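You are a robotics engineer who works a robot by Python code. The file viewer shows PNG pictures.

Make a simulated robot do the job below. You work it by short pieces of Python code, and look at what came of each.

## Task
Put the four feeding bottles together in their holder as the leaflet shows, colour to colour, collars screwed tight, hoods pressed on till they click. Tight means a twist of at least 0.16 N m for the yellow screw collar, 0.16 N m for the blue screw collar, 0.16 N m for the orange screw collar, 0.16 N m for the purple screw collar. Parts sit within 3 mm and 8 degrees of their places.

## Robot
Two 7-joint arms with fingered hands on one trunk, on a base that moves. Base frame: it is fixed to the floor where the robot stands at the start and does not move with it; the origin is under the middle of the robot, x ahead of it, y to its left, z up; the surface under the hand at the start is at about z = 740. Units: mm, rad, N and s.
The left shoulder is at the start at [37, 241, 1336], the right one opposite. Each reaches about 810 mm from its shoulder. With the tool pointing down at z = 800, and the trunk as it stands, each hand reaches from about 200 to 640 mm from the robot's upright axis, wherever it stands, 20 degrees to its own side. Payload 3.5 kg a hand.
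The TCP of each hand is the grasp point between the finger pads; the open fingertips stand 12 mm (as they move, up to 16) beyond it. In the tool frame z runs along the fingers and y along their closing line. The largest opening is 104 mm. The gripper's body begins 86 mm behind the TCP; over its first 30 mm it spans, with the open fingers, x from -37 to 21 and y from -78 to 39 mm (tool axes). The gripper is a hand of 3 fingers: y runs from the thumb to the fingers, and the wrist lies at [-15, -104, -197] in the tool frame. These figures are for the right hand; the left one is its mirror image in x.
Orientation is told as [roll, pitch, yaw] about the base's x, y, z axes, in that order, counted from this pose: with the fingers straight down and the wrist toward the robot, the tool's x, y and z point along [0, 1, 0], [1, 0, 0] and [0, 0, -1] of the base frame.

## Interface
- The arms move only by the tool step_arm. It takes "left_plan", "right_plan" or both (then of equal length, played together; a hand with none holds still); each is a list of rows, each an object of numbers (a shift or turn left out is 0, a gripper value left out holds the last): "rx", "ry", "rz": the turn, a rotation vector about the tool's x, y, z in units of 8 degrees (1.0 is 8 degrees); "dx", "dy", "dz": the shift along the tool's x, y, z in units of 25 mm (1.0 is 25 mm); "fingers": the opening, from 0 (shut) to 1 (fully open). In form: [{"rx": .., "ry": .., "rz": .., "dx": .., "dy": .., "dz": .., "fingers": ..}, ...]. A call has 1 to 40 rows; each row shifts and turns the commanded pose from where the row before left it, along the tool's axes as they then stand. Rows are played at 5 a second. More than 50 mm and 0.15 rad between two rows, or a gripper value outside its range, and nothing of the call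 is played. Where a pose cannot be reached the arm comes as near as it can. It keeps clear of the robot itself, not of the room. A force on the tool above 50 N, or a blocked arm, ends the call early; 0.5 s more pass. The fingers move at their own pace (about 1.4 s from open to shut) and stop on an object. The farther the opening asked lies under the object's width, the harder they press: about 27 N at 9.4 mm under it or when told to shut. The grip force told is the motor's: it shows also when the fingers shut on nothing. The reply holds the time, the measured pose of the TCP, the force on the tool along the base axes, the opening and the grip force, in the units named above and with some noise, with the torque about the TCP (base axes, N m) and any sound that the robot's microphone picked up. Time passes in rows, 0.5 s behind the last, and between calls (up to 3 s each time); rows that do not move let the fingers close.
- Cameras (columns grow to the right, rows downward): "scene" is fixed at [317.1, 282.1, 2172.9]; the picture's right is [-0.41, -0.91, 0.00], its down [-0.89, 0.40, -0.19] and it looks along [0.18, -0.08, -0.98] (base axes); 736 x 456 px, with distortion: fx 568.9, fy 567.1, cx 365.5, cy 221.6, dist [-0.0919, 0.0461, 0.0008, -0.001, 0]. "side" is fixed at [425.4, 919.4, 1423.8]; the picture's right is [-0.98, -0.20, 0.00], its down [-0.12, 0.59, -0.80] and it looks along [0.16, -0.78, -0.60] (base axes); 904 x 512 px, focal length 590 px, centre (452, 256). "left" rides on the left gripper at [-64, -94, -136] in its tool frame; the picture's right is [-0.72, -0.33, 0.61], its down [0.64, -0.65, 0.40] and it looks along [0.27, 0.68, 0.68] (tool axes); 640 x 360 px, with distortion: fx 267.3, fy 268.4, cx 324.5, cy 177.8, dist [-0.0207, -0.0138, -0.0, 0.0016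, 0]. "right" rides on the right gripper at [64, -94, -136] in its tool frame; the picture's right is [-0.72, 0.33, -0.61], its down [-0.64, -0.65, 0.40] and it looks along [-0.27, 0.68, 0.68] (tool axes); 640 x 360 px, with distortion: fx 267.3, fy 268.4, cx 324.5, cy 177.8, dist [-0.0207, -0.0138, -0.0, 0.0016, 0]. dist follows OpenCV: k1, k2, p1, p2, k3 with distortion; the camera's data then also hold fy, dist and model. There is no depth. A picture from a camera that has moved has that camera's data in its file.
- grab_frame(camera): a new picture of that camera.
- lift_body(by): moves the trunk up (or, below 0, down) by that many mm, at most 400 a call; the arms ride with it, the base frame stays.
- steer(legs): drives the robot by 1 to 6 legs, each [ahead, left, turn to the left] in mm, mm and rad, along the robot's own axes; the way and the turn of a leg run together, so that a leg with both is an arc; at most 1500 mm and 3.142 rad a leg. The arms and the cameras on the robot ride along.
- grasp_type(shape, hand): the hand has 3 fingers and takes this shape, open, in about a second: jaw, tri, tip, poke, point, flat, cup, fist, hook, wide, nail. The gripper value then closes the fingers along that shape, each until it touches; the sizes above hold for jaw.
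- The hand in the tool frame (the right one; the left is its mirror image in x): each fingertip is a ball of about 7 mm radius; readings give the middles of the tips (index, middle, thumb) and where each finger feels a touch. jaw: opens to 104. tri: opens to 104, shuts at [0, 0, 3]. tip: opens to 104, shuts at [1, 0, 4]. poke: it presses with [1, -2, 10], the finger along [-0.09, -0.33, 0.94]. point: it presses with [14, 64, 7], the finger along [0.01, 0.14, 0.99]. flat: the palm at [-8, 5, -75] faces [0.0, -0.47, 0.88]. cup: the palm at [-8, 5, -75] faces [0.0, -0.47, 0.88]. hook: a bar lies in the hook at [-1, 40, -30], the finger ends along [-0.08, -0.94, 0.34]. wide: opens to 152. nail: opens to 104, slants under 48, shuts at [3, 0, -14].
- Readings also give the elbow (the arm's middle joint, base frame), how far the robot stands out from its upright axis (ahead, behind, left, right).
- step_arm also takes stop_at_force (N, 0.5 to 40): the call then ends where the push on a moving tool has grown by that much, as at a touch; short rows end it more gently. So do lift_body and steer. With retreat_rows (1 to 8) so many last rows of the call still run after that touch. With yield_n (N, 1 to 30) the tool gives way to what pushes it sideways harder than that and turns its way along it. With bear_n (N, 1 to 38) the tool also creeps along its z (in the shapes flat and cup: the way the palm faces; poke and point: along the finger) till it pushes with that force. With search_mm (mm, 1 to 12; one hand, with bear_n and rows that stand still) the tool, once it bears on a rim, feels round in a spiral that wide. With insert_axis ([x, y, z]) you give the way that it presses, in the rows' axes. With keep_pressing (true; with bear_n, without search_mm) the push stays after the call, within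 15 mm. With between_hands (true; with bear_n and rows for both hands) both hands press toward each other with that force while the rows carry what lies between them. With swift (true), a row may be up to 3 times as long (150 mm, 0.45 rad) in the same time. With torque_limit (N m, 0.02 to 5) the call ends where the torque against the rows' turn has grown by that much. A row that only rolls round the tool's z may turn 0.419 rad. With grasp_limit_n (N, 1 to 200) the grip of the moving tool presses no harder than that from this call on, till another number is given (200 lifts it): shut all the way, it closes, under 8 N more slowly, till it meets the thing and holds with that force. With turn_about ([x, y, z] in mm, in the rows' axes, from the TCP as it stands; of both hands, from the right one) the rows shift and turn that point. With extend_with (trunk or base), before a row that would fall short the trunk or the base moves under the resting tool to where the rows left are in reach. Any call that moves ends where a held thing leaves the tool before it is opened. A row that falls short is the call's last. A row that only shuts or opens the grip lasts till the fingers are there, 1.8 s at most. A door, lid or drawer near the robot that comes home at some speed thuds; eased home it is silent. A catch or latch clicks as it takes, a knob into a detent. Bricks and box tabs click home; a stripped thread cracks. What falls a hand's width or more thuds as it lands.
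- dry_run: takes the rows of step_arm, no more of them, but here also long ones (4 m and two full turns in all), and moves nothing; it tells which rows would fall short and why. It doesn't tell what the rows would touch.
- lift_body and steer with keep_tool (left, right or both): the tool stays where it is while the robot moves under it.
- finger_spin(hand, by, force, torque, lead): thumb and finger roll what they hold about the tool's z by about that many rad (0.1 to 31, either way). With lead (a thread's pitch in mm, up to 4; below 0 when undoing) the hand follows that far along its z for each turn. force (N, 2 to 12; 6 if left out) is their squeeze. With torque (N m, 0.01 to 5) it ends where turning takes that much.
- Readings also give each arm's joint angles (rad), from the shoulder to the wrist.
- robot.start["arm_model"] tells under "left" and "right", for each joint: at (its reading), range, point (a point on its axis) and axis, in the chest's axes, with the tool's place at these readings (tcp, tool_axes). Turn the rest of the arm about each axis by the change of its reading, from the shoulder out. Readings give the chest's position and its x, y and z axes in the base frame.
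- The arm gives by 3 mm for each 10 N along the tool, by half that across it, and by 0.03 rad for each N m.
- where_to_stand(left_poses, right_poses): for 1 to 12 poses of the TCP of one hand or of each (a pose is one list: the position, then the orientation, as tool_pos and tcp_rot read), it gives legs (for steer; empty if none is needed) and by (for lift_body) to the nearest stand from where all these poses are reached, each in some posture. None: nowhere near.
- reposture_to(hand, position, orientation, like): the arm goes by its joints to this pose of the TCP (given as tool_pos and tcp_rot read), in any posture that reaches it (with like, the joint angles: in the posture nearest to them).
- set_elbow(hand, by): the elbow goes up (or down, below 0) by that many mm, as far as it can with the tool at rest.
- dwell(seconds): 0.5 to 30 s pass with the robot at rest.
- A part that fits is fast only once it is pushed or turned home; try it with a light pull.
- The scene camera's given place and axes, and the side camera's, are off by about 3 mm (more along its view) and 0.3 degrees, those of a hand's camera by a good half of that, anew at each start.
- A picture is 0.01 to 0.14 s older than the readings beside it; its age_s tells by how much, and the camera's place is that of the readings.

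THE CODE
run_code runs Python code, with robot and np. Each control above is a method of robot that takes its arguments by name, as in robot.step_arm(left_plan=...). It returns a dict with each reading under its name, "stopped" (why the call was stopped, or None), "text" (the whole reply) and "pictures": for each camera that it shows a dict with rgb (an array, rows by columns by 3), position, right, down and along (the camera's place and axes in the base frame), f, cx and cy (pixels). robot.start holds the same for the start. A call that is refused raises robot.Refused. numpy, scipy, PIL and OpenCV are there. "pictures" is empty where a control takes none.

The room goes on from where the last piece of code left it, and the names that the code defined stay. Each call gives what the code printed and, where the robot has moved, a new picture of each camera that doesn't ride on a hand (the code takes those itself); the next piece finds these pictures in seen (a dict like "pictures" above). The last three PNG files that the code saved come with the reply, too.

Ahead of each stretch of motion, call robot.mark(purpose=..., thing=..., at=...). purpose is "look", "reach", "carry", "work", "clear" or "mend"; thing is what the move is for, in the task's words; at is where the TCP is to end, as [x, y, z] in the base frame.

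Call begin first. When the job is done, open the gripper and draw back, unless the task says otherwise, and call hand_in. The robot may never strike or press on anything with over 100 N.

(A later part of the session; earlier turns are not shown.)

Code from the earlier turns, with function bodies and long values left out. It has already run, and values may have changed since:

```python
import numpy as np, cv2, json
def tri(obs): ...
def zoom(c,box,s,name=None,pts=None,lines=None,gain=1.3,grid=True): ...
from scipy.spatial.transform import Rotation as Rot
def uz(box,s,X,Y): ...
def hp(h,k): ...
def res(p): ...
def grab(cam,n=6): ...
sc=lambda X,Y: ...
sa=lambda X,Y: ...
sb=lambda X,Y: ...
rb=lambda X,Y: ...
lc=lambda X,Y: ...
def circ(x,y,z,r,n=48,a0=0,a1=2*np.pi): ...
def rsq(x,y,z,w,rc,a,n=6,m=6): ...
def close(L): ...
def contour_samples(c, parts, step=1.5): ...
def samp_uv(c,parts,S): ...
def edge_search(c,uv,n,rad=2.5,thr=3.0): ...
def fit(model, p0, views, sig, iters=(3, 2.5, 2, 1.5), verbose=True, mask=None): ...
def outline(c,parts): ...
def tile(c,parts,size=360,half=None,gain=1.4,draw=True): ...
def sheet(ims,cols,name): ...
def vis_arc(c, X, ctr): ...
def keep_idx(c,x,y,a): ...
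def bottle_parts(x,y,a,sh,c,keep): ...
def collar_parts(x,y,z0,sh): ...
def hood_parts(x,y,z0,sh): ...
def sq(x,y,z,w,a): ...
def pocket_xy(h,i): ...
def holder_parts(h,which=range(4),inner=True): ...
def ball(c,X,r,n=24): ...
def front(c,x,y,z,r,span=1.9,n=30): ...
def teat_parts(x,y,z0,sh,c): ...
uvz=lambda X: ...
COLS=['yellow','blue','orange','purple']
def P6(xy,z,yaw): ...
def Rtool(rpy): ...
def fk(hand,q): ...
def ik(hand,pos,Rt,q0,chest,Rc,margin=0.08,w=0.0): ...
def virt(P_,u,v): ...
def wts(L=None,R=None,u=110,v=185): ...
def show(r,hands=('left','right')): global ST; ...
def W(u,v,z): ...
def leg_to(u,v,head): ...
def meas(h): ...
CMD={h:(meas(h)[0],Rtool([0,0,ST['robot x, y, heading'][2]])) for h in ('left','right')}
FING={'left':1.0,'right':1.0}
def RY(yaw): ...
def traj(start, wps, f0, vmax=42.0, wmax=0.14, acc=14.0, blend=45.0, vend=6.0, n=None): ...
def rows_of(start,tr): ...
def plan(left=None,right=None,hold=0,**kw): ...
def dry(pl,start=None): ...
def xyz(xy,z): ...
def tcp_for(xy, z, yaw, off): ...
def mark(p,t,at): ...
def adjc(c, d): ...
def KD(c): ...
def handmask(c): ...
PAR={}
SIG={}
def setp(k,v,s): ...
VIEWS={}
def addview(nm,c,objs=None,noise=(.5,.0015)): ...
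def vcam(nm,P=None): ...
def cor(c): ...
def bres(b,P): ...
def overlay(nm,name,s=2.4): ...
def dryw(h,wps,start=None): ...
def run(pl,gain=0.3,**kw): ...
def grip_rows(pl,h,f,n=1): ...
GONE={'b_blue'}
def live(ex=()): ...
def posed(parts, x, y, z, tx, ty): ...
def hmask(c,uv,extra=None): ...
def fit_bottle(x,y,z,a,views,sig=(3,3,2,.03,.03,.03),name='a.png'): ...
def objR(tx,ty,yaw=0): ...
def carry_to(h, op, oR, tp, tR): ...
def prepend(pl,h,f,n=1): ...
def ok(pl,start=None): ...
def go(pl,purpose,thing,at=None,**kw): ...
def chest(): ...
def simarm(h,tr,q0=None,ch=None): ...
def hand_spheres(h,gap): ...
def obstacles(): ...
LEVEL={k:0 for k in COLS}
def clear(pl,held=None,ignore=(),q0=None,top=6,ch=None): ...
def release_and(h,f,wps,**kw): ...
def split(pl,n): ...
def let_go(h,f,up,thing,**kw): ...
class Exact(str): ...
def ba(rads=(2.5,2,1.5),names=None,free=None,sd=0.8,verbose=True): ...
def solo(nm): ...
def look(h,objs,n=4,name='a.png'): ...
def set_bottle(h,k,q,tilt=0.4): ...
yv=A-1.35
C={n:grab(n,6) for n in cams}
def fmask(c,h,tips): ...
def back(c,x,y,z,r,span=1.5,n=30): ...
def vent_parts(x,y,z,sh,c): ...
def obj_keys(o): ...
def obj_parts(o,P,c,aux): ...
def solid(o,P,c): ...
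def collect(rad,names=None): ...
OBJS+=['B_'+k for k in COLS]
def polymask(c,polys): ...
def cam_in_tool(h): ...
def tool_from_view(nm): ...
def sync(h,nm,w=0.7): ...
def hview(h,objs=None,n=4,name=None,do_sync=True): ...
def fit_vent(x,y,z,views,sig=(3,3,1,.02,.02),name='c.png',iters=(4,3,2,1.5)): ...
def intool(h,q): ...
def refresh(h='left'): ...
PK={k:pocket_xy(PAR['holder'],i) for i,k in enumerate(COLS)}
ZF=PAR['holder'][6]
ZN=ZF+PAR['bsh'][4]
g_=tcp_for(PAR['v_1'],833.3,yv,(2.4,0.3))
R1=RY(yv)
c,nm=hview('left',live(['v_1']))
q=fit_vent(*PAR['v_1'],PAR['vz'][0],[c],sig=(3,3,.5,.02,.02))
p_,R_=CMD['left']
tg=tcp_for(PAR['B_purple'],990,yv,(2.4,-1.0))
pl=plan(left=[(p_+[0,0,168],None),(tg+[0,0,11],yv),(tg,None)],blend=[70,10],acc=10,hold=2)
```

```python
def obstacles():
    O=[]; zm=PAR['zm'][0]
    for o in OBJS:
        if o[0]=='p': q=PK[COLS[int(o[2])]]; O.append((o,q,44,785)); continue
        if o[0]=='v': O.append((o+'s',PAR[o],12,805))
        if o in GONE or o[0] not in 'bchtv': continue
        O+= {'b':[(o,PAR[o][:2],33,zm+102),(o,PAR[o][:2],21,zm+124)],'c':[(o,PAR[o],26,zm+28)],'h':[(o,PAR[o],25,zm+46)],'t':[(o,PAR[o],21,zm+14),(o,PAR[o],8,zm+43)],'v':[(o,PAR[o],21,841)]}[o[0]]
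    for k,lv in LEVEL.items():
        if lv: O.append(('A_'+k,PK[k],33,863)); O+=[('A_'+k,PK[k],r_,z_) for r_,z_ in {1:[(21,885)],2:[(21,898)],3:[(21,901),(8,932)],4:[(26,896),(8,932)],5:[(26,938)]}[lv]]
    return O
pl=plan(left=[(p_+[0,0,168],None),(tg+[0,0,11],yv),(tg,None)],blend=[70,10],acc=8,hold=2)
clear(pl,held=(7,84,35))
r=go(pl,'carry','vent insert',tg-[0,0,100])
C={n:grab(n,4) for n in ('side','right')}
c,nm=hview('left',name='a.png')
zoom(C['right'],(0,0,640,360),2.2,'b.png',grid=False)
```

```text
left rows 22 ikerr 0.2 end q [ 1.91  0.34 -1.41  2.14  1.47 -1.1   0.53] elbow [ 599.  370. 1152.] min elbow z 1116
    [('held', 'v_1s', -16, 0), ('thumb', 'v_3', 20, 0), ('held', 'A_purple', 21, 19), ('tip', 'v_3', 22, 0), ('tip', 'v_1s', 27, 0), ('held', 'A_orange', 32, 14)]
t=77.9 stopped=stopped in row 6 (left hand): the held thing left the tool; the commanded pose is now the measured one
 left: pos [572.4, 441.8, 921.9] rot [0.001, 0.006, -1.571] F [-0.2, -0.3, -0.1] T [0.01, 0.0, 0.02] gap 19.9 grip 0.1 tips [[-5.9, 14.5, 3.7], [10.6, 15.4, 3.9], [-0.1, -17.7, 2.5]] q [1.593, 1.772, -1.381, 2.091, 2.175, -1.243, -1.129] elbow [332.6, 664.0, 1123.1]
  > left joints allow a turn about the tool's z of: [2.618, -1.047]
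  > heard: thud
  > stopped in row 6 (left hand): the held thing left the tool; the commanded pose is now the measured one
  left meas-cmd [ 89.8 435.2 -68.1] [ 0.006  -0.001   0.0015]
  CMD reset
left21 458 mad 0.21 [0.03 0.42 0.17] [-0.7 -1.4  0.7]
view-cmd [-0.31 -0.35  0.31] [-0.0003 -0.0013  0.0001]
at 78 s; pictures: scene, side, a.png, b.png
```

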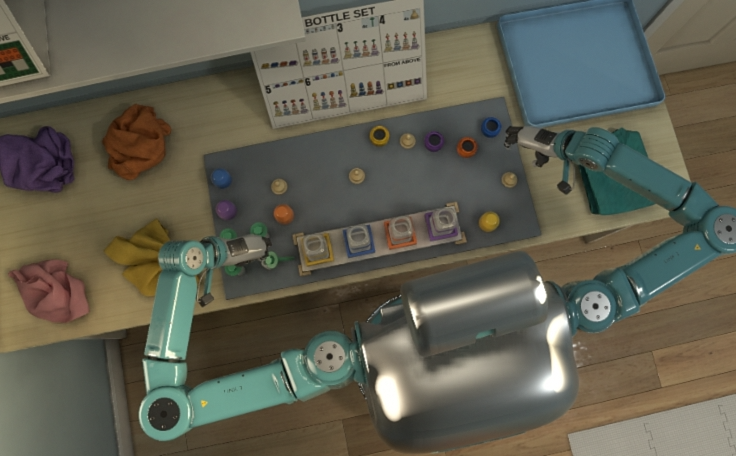

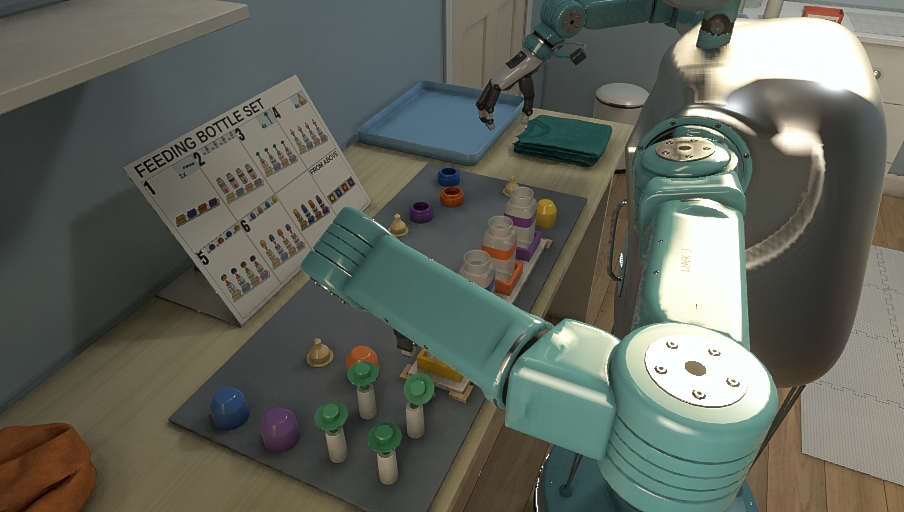

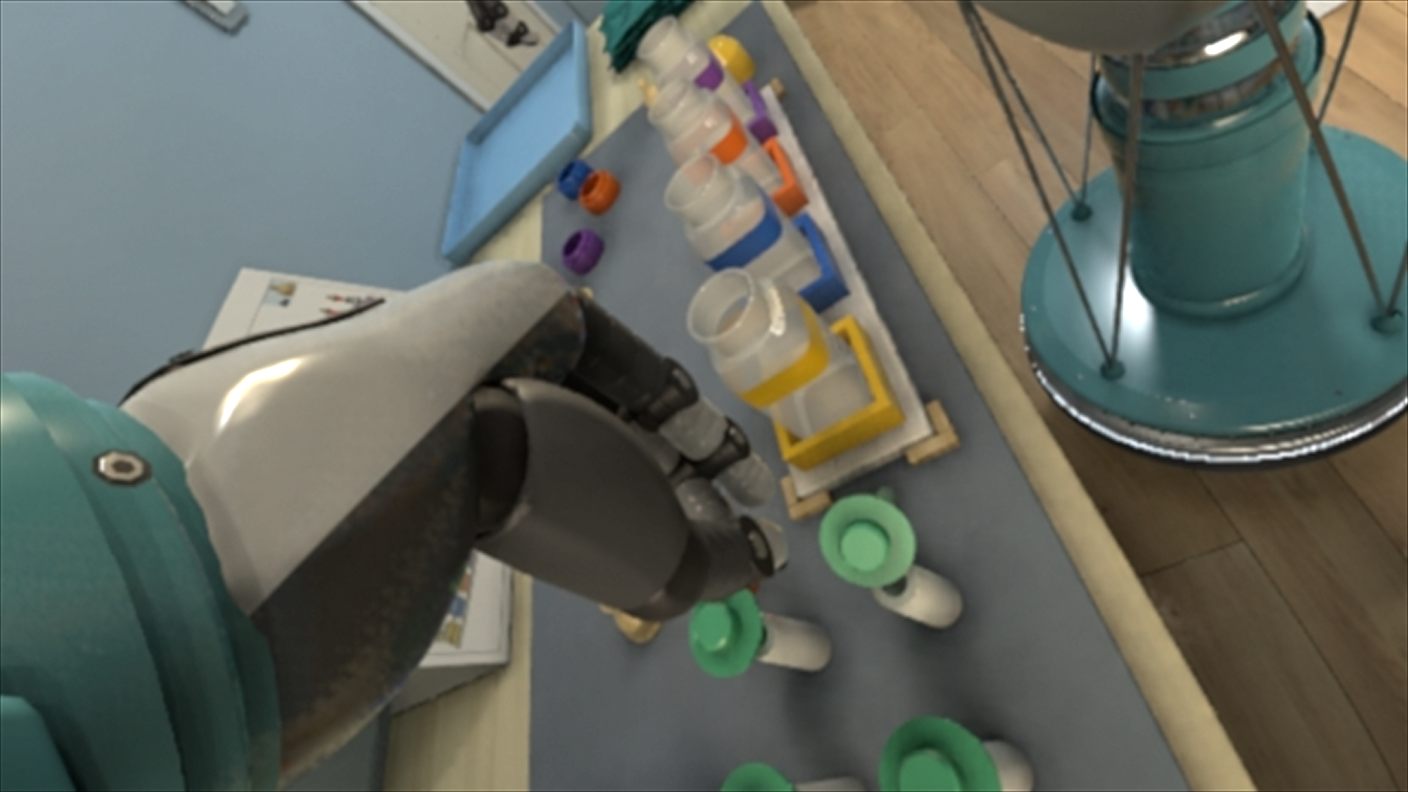

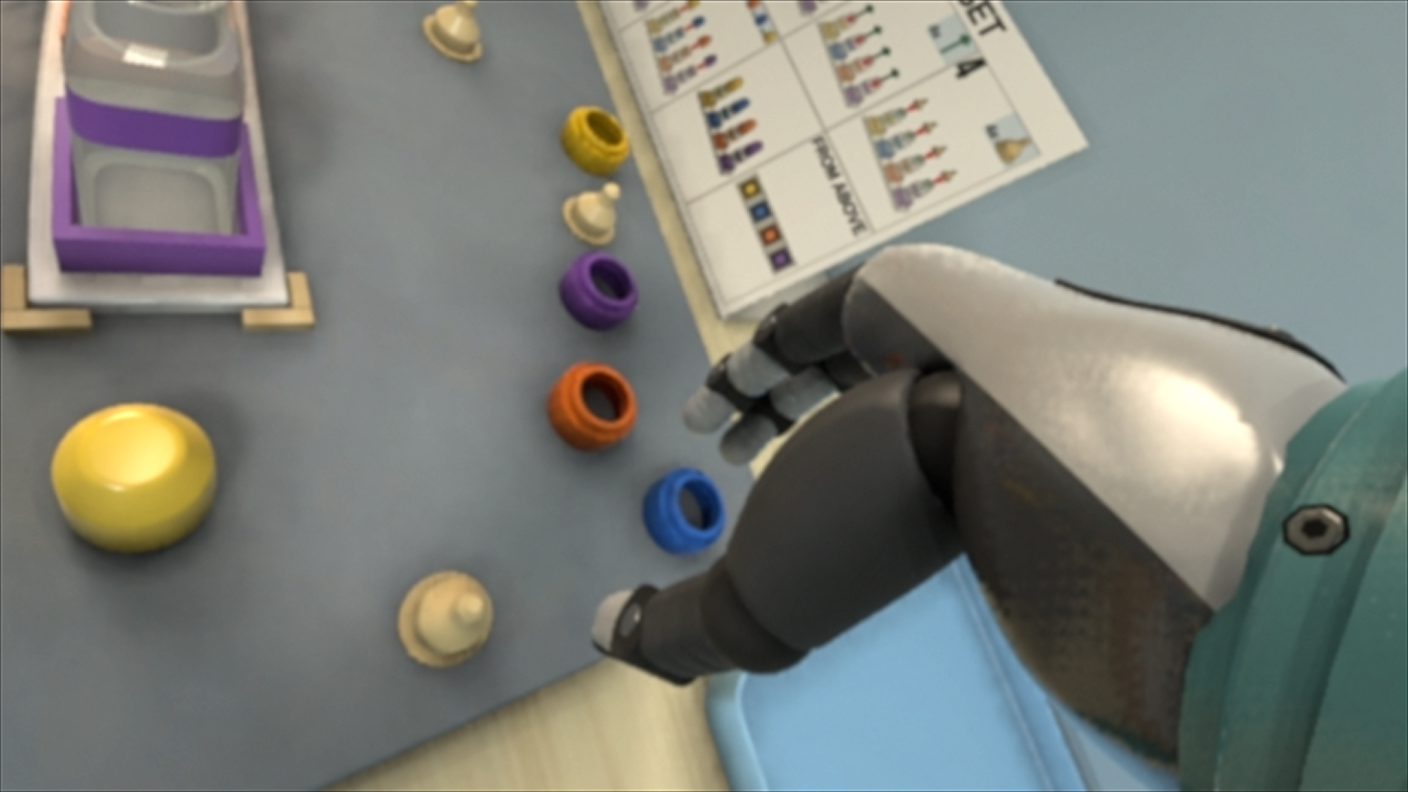

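```python
C={n:grab(n,8) for n in ('side','scene')}
c,nm=hview('left',n=8)
zoom(c,(350,200,460,300),10,'a.png',gain=1.4)
zoom(C['side'],(380,350,470,450),10,'b.png',gain=1.4)
zoom(C['scene'],(235,230,315,290),14,'c.png',gain=1.4)
```

```text
left22 457 mad 0.21 [0.03 0.42 0.16] [-0.6 -1.4  0.6]
view-cmd [-0.1  -0.11  0.1 ] [-0.0001 -0.0003  0.    ]
at 78 s; pictures: a.png, b.png, c.png
```

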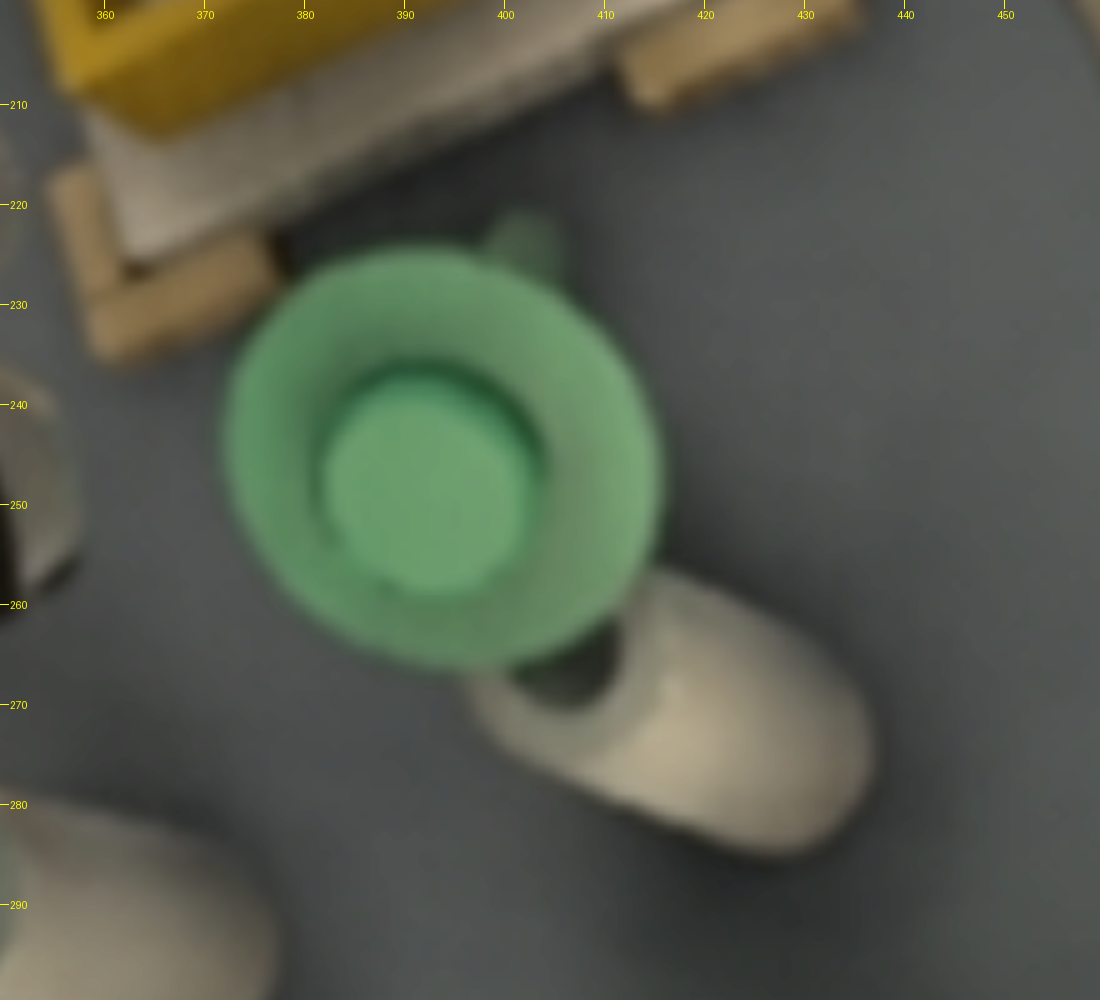

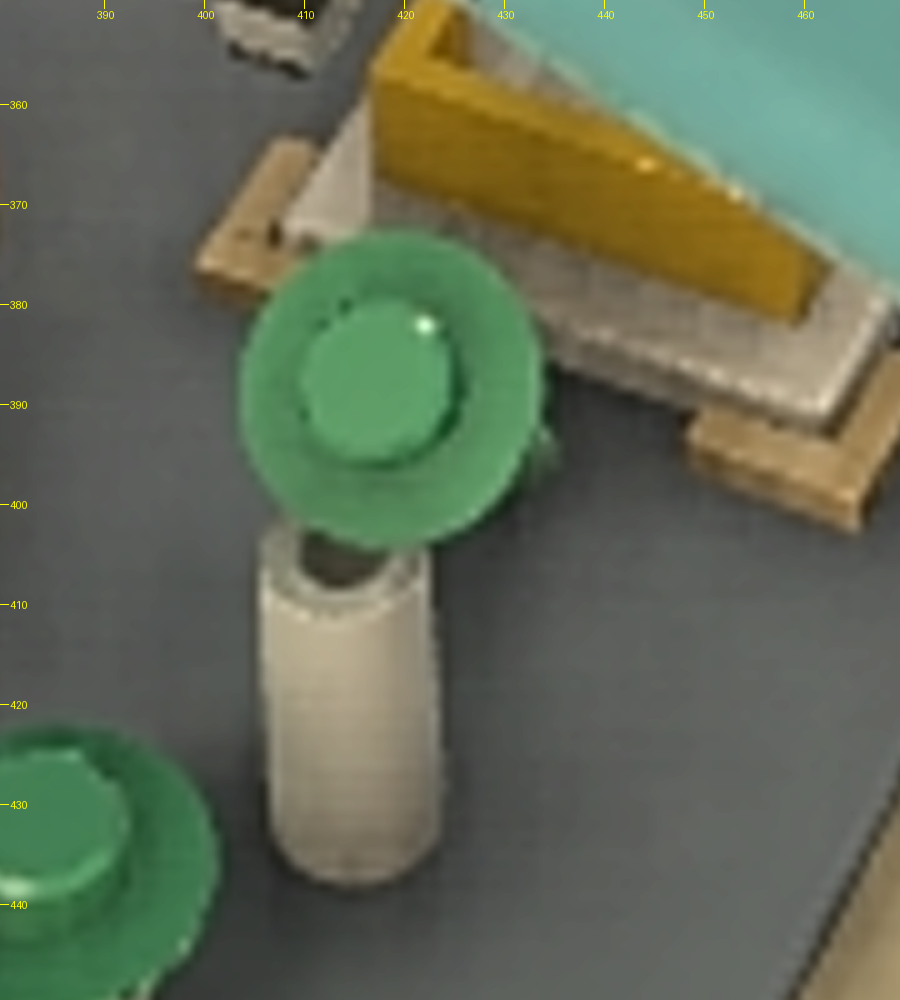

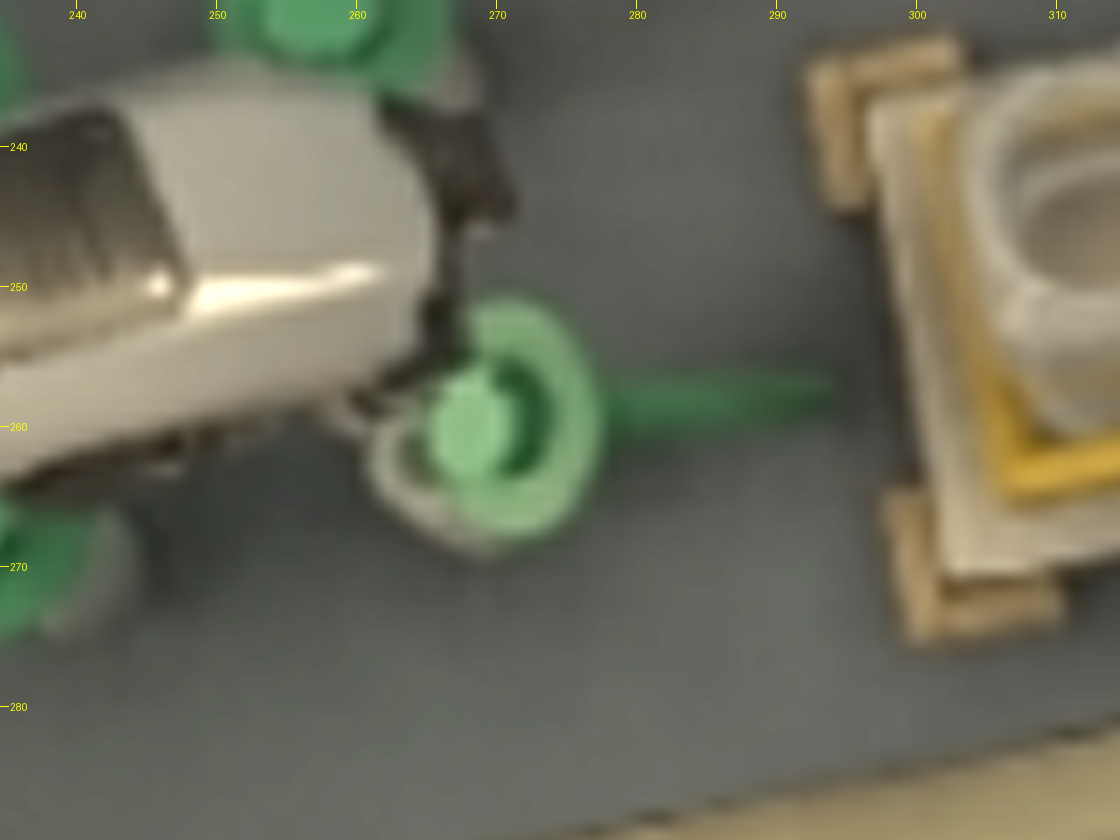

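```python
cs,cc_=cor(C['side']),cor(C['scene'])
L=lambda X,Y:(c,uz((350,200),10,X,Y)); Sd=lambda X,Y:(cs,uz((380,350),10,X,Y)); Sc=lambda X,Y:(cc_,uz((235,230),14,X,Y))
D,r1=tri([L(443,457),Sd(392,388),Sc(517,422)]); K,r2=tri([L(425,497),Sd(378,383),Sc(468,427)]); T,r3=tri([L(527,240),Sd(535,450),Sc(820,392)])
print(D.round(1),r1,K.round(1),r2,T.round(1),r3); ax=(D-T)/np.linalg.norm(D-T); print(ax,np.linalg.norm(D-T),np.degrees(np.arccos(ax[2])),(K-D))
def vent_gen(p,c,sh=None):
    R,hk,rk=sh if sh is not None else PAR['vsh']; Rm=Rot.from_rotvec([-p[4],p[3],0]).as_matrix(); o=np.array(p[:3]); lc_={'position':Rm.T@(c['position']-o)}
    parts=[('hull',np.vstack([circ(0,0,0,R),circ(0,0,-1.5,R)])),('loop',circ(0,0,hk,rk-0.3))]
    return [(k,X@Rm.T+o) for k,X in parts]
th=np.arccos(ax[2]); t0_=ax[:2]/np.linalg.norm(ax[:2])*th
cc_['mask']=polymask(cc_,[[(200,230),(268,235),(268,254),(262,259),(200,275)]])
qv=fit(lambda p,c:vent_gen(p,c,[p[5],p[6],p[7]]),[*D,*t0_,20.5,10.5,9.5],[c,cs,cc_],[3,3,3,.04,.04,.3,1,1],iters=(2.5,2,1.5),mask=hmask)
Rv=Rot.from_rotvec([-qv[4],qv[3],0]).as_matrix(); av=Rv[:,2]; print(qv.round(3),av,np.degrees(np.arccos(av[2])),uvz(av*100))
tube=[('line',np.array([qv[:3],qv[:3]-av*84]))]
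stand=[('loop',circ(*PAR['v_1'],804,11.5)),('loop',circ(*PAR['v_1'],804,6.5)),('loop',circ(*PAR['v_1'],749.3,11.5))]
sheet([tile(v,vent_gen(qv,v,qv[5:])+tube+stand,size=600) for v in (c,cs,cc_)],3,'a.png')
low=qv[:3]-av*2+Rv@np.array([*(t0_/th*20.5),0]); print('low edge',low.round(1),'from stand',(low[:2]-PAR['v_1']).round(1))
```

```text
[570.2 423.6 816.4] [0.4, 0.5, 0.5] [570.7 430.5 825.9] [0.5, 0.4, 0.2] [563.5 378.1 752.3] [0.4, 0.5, 0.7]
[0.08467017 0.57673956 0.81252843] 78.88490677714256 35.656293563974145 [0.5219784  6.87912036 9.52310564]
[570.47 425.11 818.84   0.08   0.6   20.43   7.5   10.  ] n 272 rms 0.63
[570.472 425.113 818.842   0.08    0.603  20.434   7.505   9.998] [0.07555204 0.5666394  0.82049478] 34.865646654520916 [-5.1 56.9 82. ]
low edge [572.8 440.6 805.5] from stand [-0.5 -0.1]
at 78 s; pictures: a.png
```

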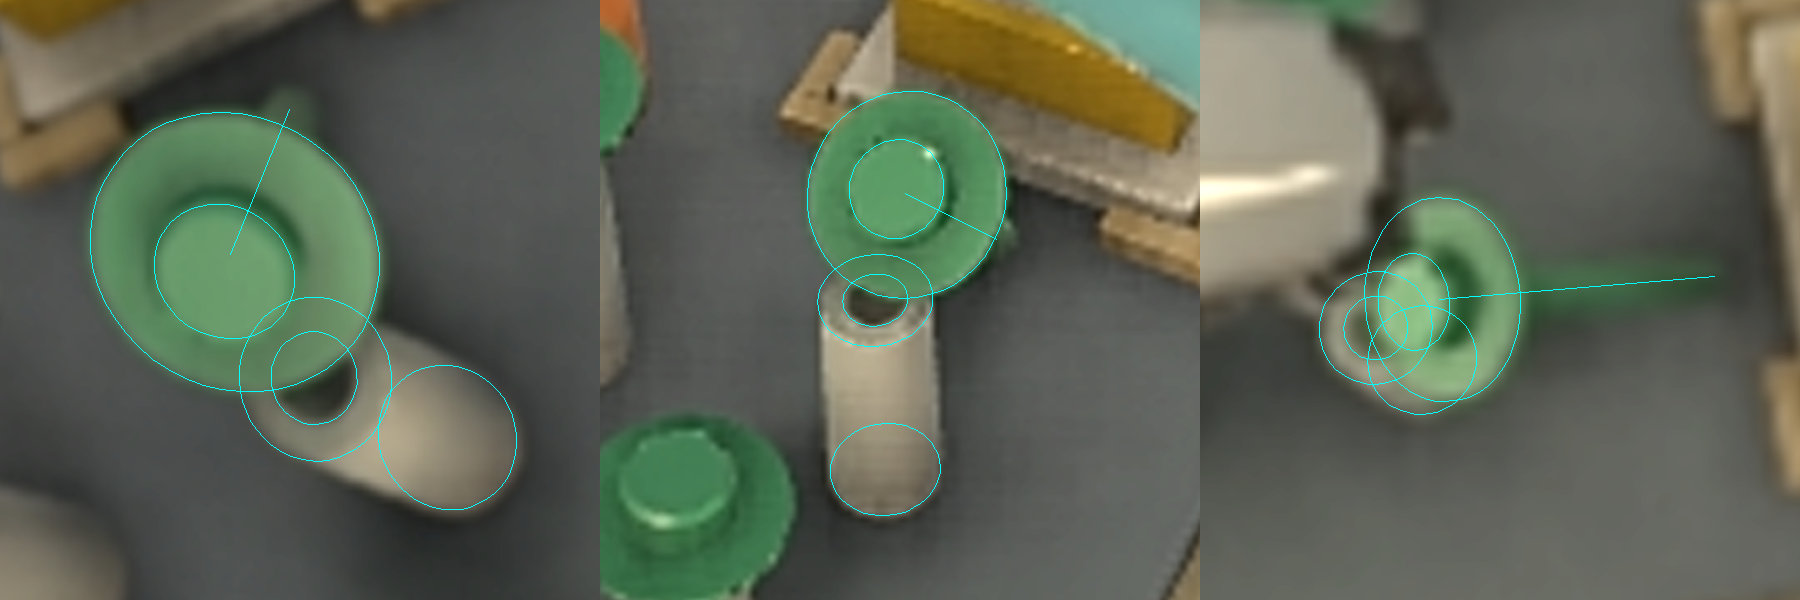

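```python
def R_axis(up,yaw,lean=-0.04):
    z=-np.array(up)/np.linalg.norm(up); y=np.array([np.cos(yaw),np.sin(yaw),0]); y-=z*(y@z); y/=np.linalg.norm(y)
    return np.array([np.cross(y,z),y,z]).T@Rot.from_rotvec([lean,0,0]).as_matrix()
KN=np.array([2.4,0.4,10.6])   # the disc's top middle in the tool frame at the knob grip
Dv=(qv[:3]+D)/2
Rg=R_axis(av,-0.134); print((Rg.T@-av).round(3))
g_=Dv-Rg@KN
p_,R_=CMD['left']
FING['left']=0.1
pl=plan(left=[(g_+av*75+[0,0,15],Rg,0.215),(g_+av*22,Rg,None)],blend=20,hold=2)
clear({'left':pl['left']+[(g_,Rg,0.215)]},top=10)
print(ok({'left':pl['left']+[(g_,Rg,0.215),(g_+[0,0,75],Rg,0.215)]}))
print(np.array([t[0] for t in pl['left']]).round(0))
```

```text
[-0.    -0.04   0.999]
left rows 19 ikerr 0.2 end q [ 1.34  1.98 -1.83  2.26  2.3  -0.15 -0.32] elbow [ 274.  662. 1146.] min elbow z 1124
    [('tip', 'v_1s', 7, 18), ('fing', 'v_0', 17, 18), ('fing', 'v_1s', 19, 18), ('thumb', 'v_1s', 27, 18), ('fing', 'v_3', 28, 14), ('tip', 'v_0', 29, 18), ('palm', 'v_3', 30, 18), ('tip', 'v_3', 32, 13), ('fing', 'v_2', 34, 18), ('fing', 'v_0s', 38, 18)]
True
[[572. 442. 922.]
 [572. 444. 921.]
 [573. 446. 919.]
 [573. 449. 918.]
 [573. 451. 916.]
 [574. 454. 915.]
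 [574. 456. 913.]
 [574. 458. 911.]
 [574. 461. 909.]
 [575. 463. 907.]
 [575. 464. 903.]
 [575. 465. 898.]
 [575. 463. 889.]
 [573. 452. 867.]
 [572. 444. 852.]
 [572. 441. 846.]
 [572. 441. 846.]
 [572. 441. 846.]]
at 78 s; pictures: scene, side
```

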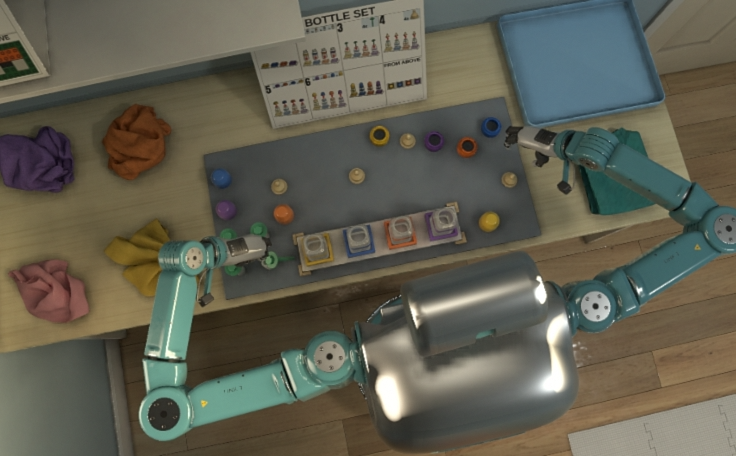

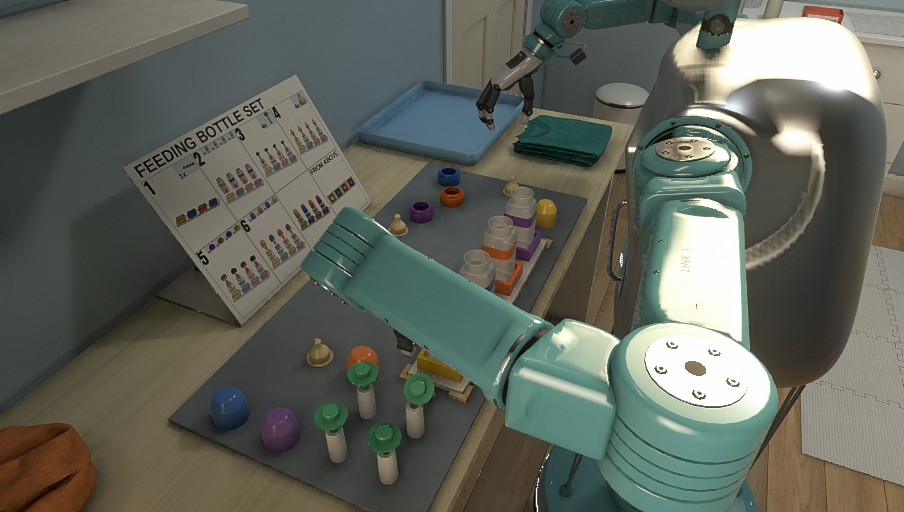

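```python
cA=c
r=go(pl,'mend','vent insert',g_)
c,nm=hview('left',n=8,name='a.png')
cs2=cor(grab('side',4))
qv2=fit(lambda p,c:vent_gen(p,c,[p[5],p[6],p[7]]),[*Dv,qv[3],qv[4],20.5,9,9.8],[c,cA,cs,cc_],[2,2,2,.02,.02,.2,1,.5],iters=(4,3,2,1.5),mask=hmask)
print(qv2.round(3))
sheet([tile(v,vent_gen(qv2,v,qv2[5:]),size=600,gain=1.7) for v in (c,cA,cs)],3,'b.png')
zoom(c,(290,180,410,300),9,'c.png',gain=1.8)
```

```text
t=82.2 stopped=None
 left: pos [570.3, 441.3, 846.2] rot [-0.613, -0.031, -0.11] F [0.1, -0.2, 0.7] T [0.02, 0.04, -0.01] gap 20.4 grip 0.1 tips [[-5.8, 18.1, 4.1], [10.3, 18.1, 3.9], [-0.2, -18.6, 3.4]] q [1.37, 2.033, -1.784, 2.251, 2.306, -0.239, -0.295] elbow [258.7, 662.6, 1151.0]
  > left_mean force: [-0.04, -0.43, -0.45]
  > right_mean force: [-0.31, 0.24, -0.24]
  > left joints allow a turn about the tool's z of: [2.967, 0.0]
  left meas-cmd [-1.4  0.3  0.5] [-0.0038  0.0029  0.0005]
left23 679 mad 0.22 [-0.52  0.21  0.29] [-1.7  1.4 -0.2]
view-cmd [ 0.41 -1.29 -0.02] [-0.0026 -0.001  -0.0003]
[570.55 424.96 818.84   0.11   0.57  20.48   7.55  10.35] n 380 rms 0.71
[570.555 424.956 818.837   0.105   0.573  20.481   7.555  10.349]
at 82 s; pictures: scene, side, a.png, b.png, c.png
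```

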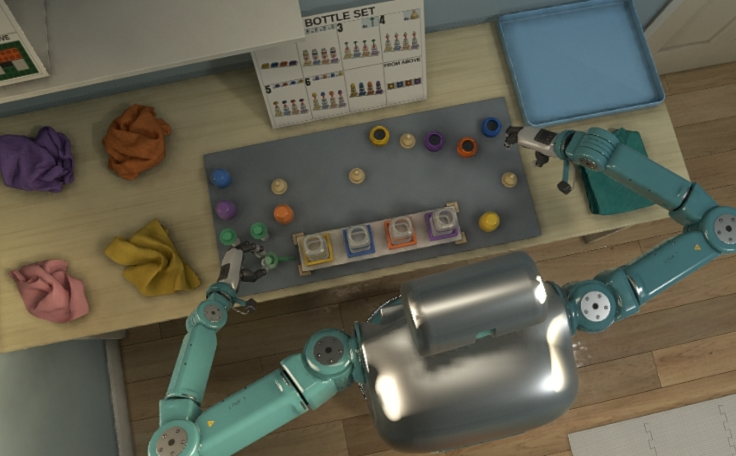

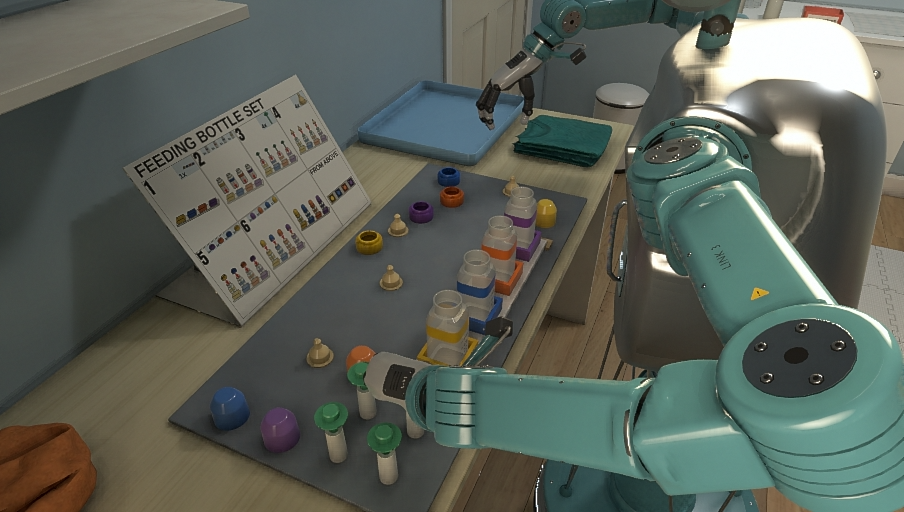

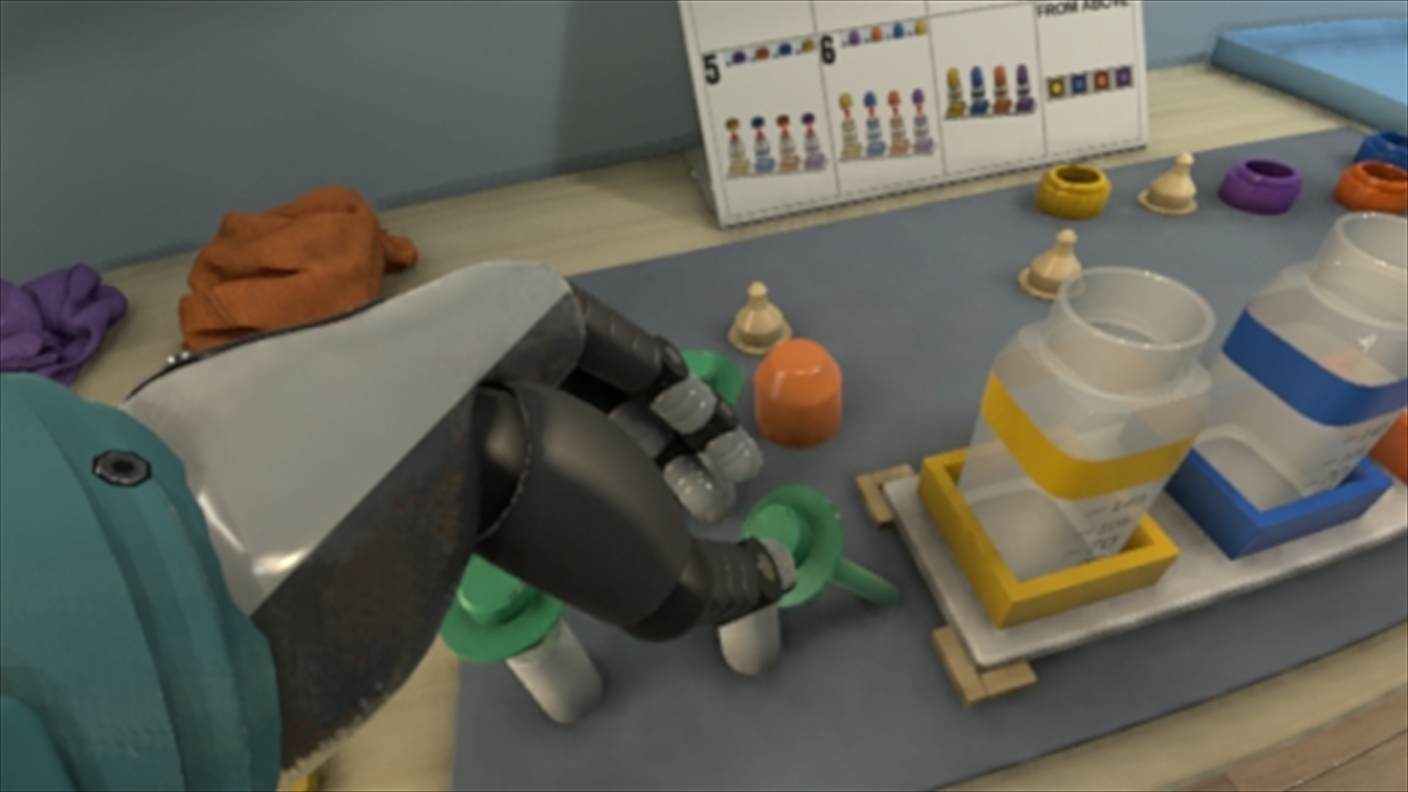

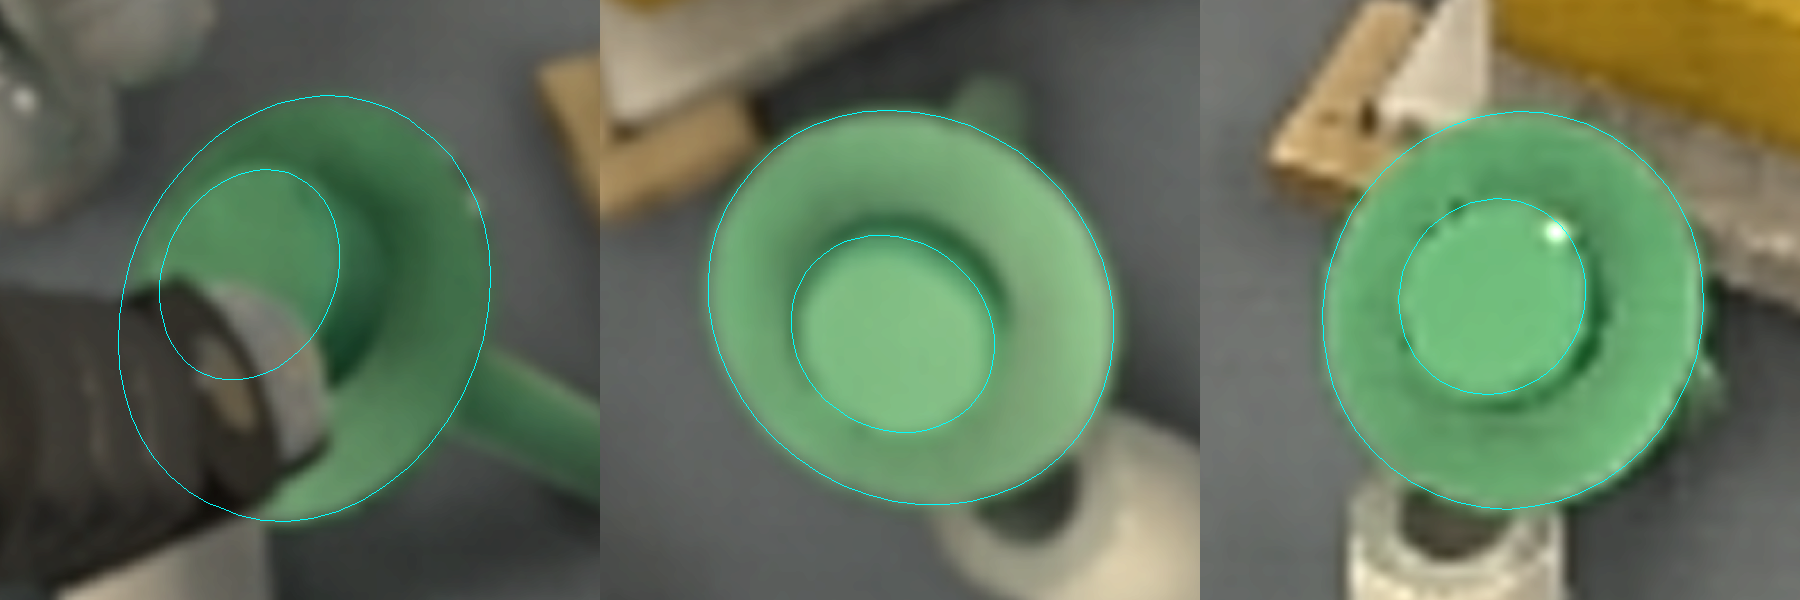

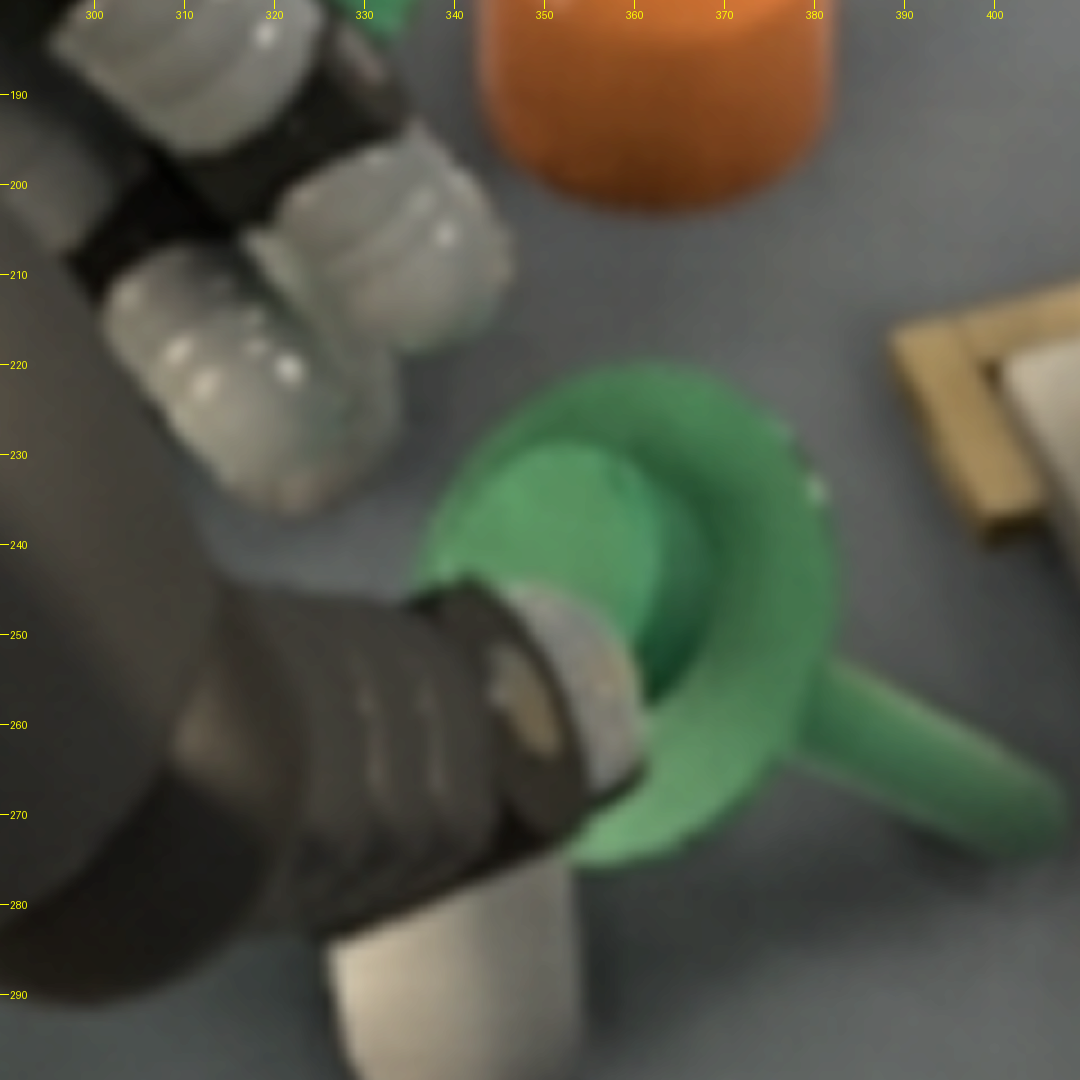

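```python
av=Rot.from_rotvec([-(qv2[4]+0.61)/2,(qv2[3]+0.09)/2,0]).as_matrix()[:,2]
Rg=R_axis(av,-0.134); Dv=qv2[:3]
g_=Dv-Rg@np.array([2.6,0.8,10.0])
FING['left']=0.225
pl=plan(left=[(g_+av*12,Rg,0.225),(g_,Rg,None)],vmax=4,acc=4,blend=3,vend=2,hold=2)
r=go(pl,'mend','vent insert',stop_at_force=1.2)
c,nm=hview('left',n=6)
q=fit(lambda p,c:vent_gen(p,c,[20.5,7.55,10.3]),qv2[:5],[c],[1,1,1,.02,.02],iters=(3,2,1.5),mask=hmask); p_,R_=CMD['left']; print((R_.T@(q[:3]-p_)).round(2),(R_.T@(Dv-p_)).round(2))
zoom(c,(290,180,410,300),9,'c.png',gain=1.8,lines=outline(c,vent_gen(q,c,[20.5,7.55,10.3])))
```

```text
t=84.3 stopped=stopped in row 8 (left hand): the force on the tool changed by as much as was asked; the commanded pose now lies on the row's line, as far along as the tool got
 left: pos [569.6, 428.5, 827.9] rot [-0.598, -0.018, -0.119] F [-0.4, 0.3, 0.5] T [0.0, 0.05, 0.03] gap 22.0 grip 0.1 tips [[-5.9, 19.4, 3.1], [11.5, 19.2, 4.2], [-0.3, -19.3, 3.1]] q [1.288, 1.977, -1.772, 2.26, 2.255, -0.157, -0.257] elbow [279.2, 662.8, 1149.3]
  > left_mean force: [0.95, 0.38, 0.99]
  > right_mean force: [-0.29, -0.51, 0.23]
  > left joints allow a turn about the tool's z of: [1.396, 0.0]
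  > stopped in row 8 (left hand): the force on the tool changed by as much as was asked; the commanded pose now lies on the row's line, as far along as the tool got
  left meas-cmd [-0.4 -0.  -0.6] [0.0014 0.0011 0.0018]
  CMD reset
left24 685 mad 0.23 [-0.24  0.35 -0.29] [-1.   1.3  0.2]
view-cmd [0.45 0.26 0.88] [-0.0019 -0.0004 -0.0013]
[571.23 423.95 818.19   0.09   0.53] n 84 rms 0.85
[ 2.1   1.69 11.12] [ 2.48  0.9  10.05]
at 84 s; pictures: scene, side, c.png
```

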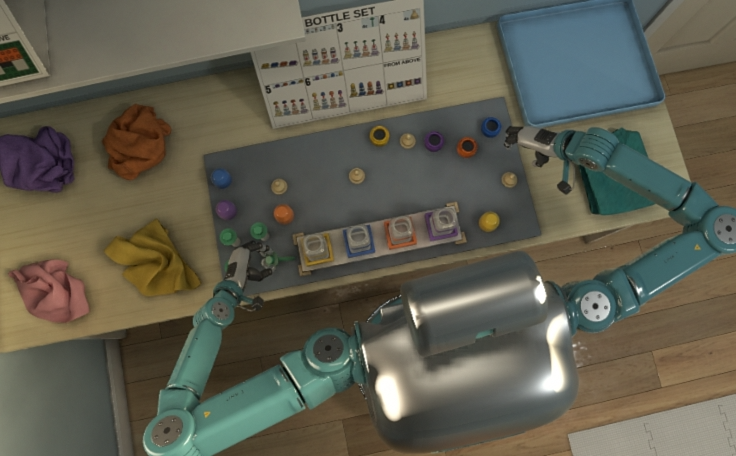

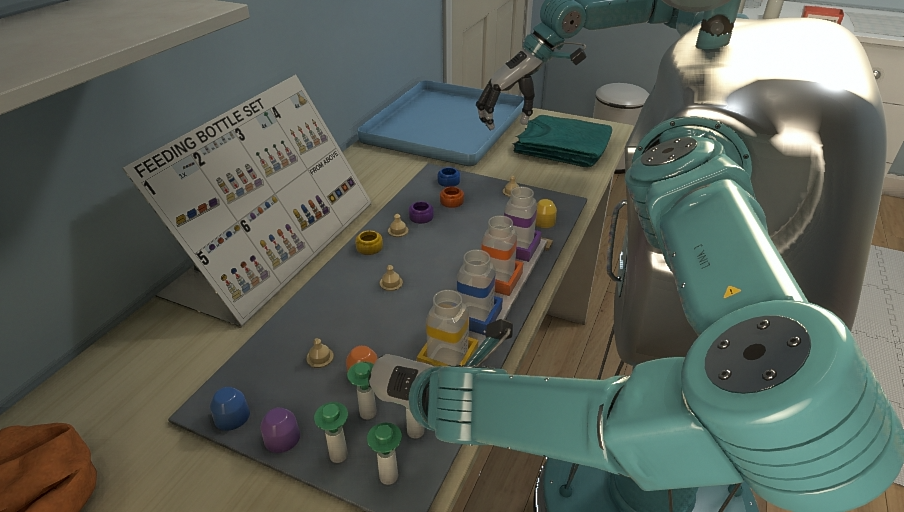

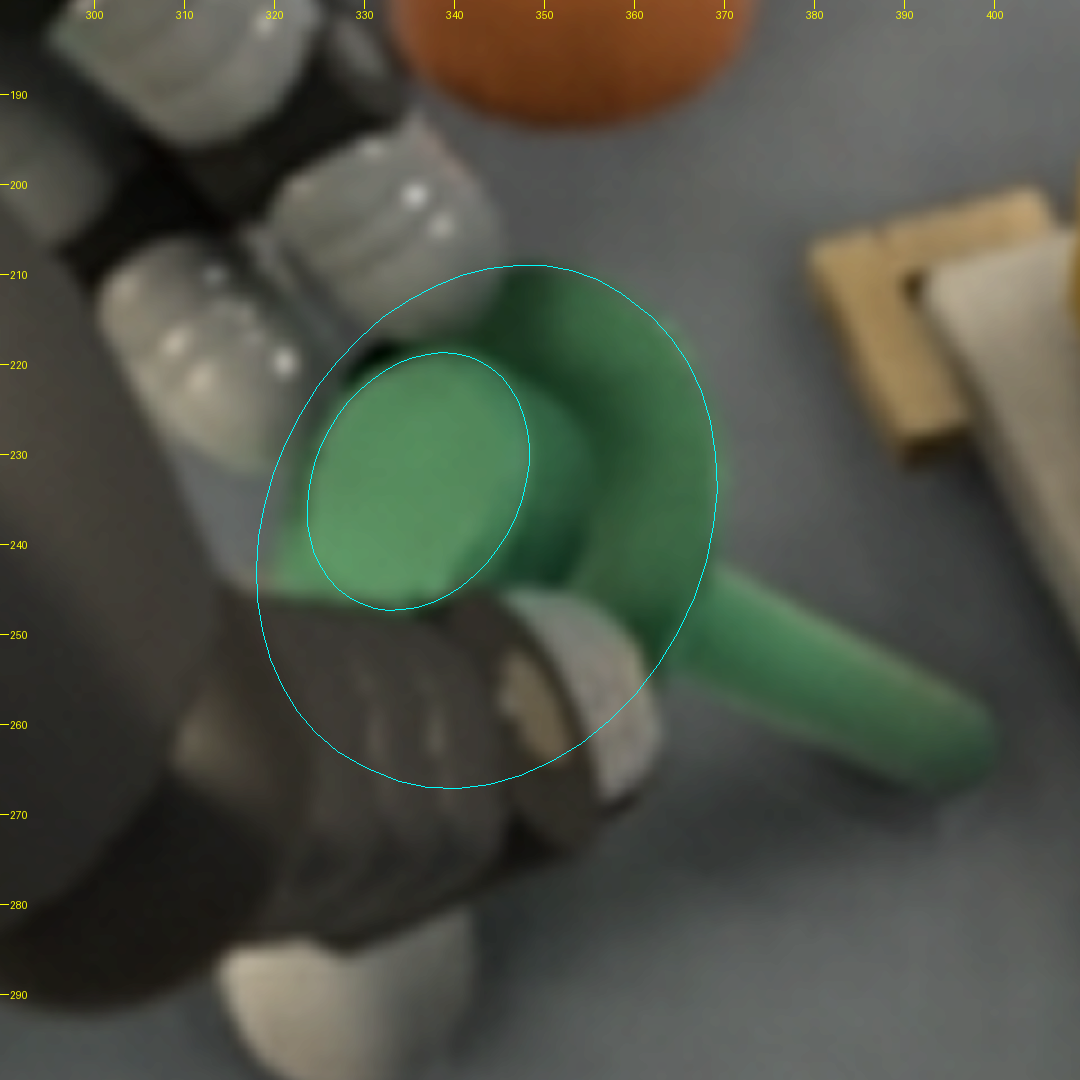

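```python
p_,R_=CMD['left']
pl={'left':[(p_,R_,0.0)]*6}
r=go(pl,'mend','vent insert',grasp_limit_n=4)
c,nm=hview('left',n=6)
q=fit(lambda p,c:vent_gen(p,c,[20.5,7.55,10.3]),q[:5],[c],[1,1,1,.03,.03],iters=(3,2,1.5),mask=hmask); p_,R_=CMD['left']; print((R_.T@(q[:3]-p_)).round(2))
zoom(c,(290,180,410,300),9,'c.png',gain=1.8,lines=outline(c,vent_gen(q,c,[20.5,7.55,10.3])))
```

```text
t=85.7 stopped=None
 left: pos [569.6, 428.4, 827.9] rot [-0.599, -0.019, -0.12] F [0.2, 0.7, 0.2] T [-0.02, -0.02, -0.01] gap 15.2 grip 2.5 tips [[-6.0, 14.7, 3.1], [10.5, 13.6, 1.8], [0.6, -17.3, 3.2]] q [1.288, 1.976, -1.772, 2.26, 2.257, -0.157, -0.257] elbow [279.2, 662.8, 1149.3]
  > left_mean force: [-0.16, -0.01, 0.3]
  > left_touch: [[-3.6, 10.3, 4.8], [8.8, 8.2, 4.3], [0.6, -11.7, 5.1]]
  > right_mean force: [0.03, 0.02, 0.04]
  > left joints allow a turn about the tool's z of: [1.396, 0.0]
  left meas-cmd [-0.3 -0.3 -0.6] [ 0.0002 -0.0006 -0.0001]
left25 679 mad 0.23 [-0.23  0.39 -0.17] [-1.   1.3 -0. ]
view-cmd [ 0.26 -0.01  0.34] [-0.001   0.0001 -0.0003]
[570.74 422.82 817.73   0.08   0.5 ] n 68 rms 0.68
[ 1.48  1.22 12.15]
at 86 s; pictures: scene, side, c.png
```

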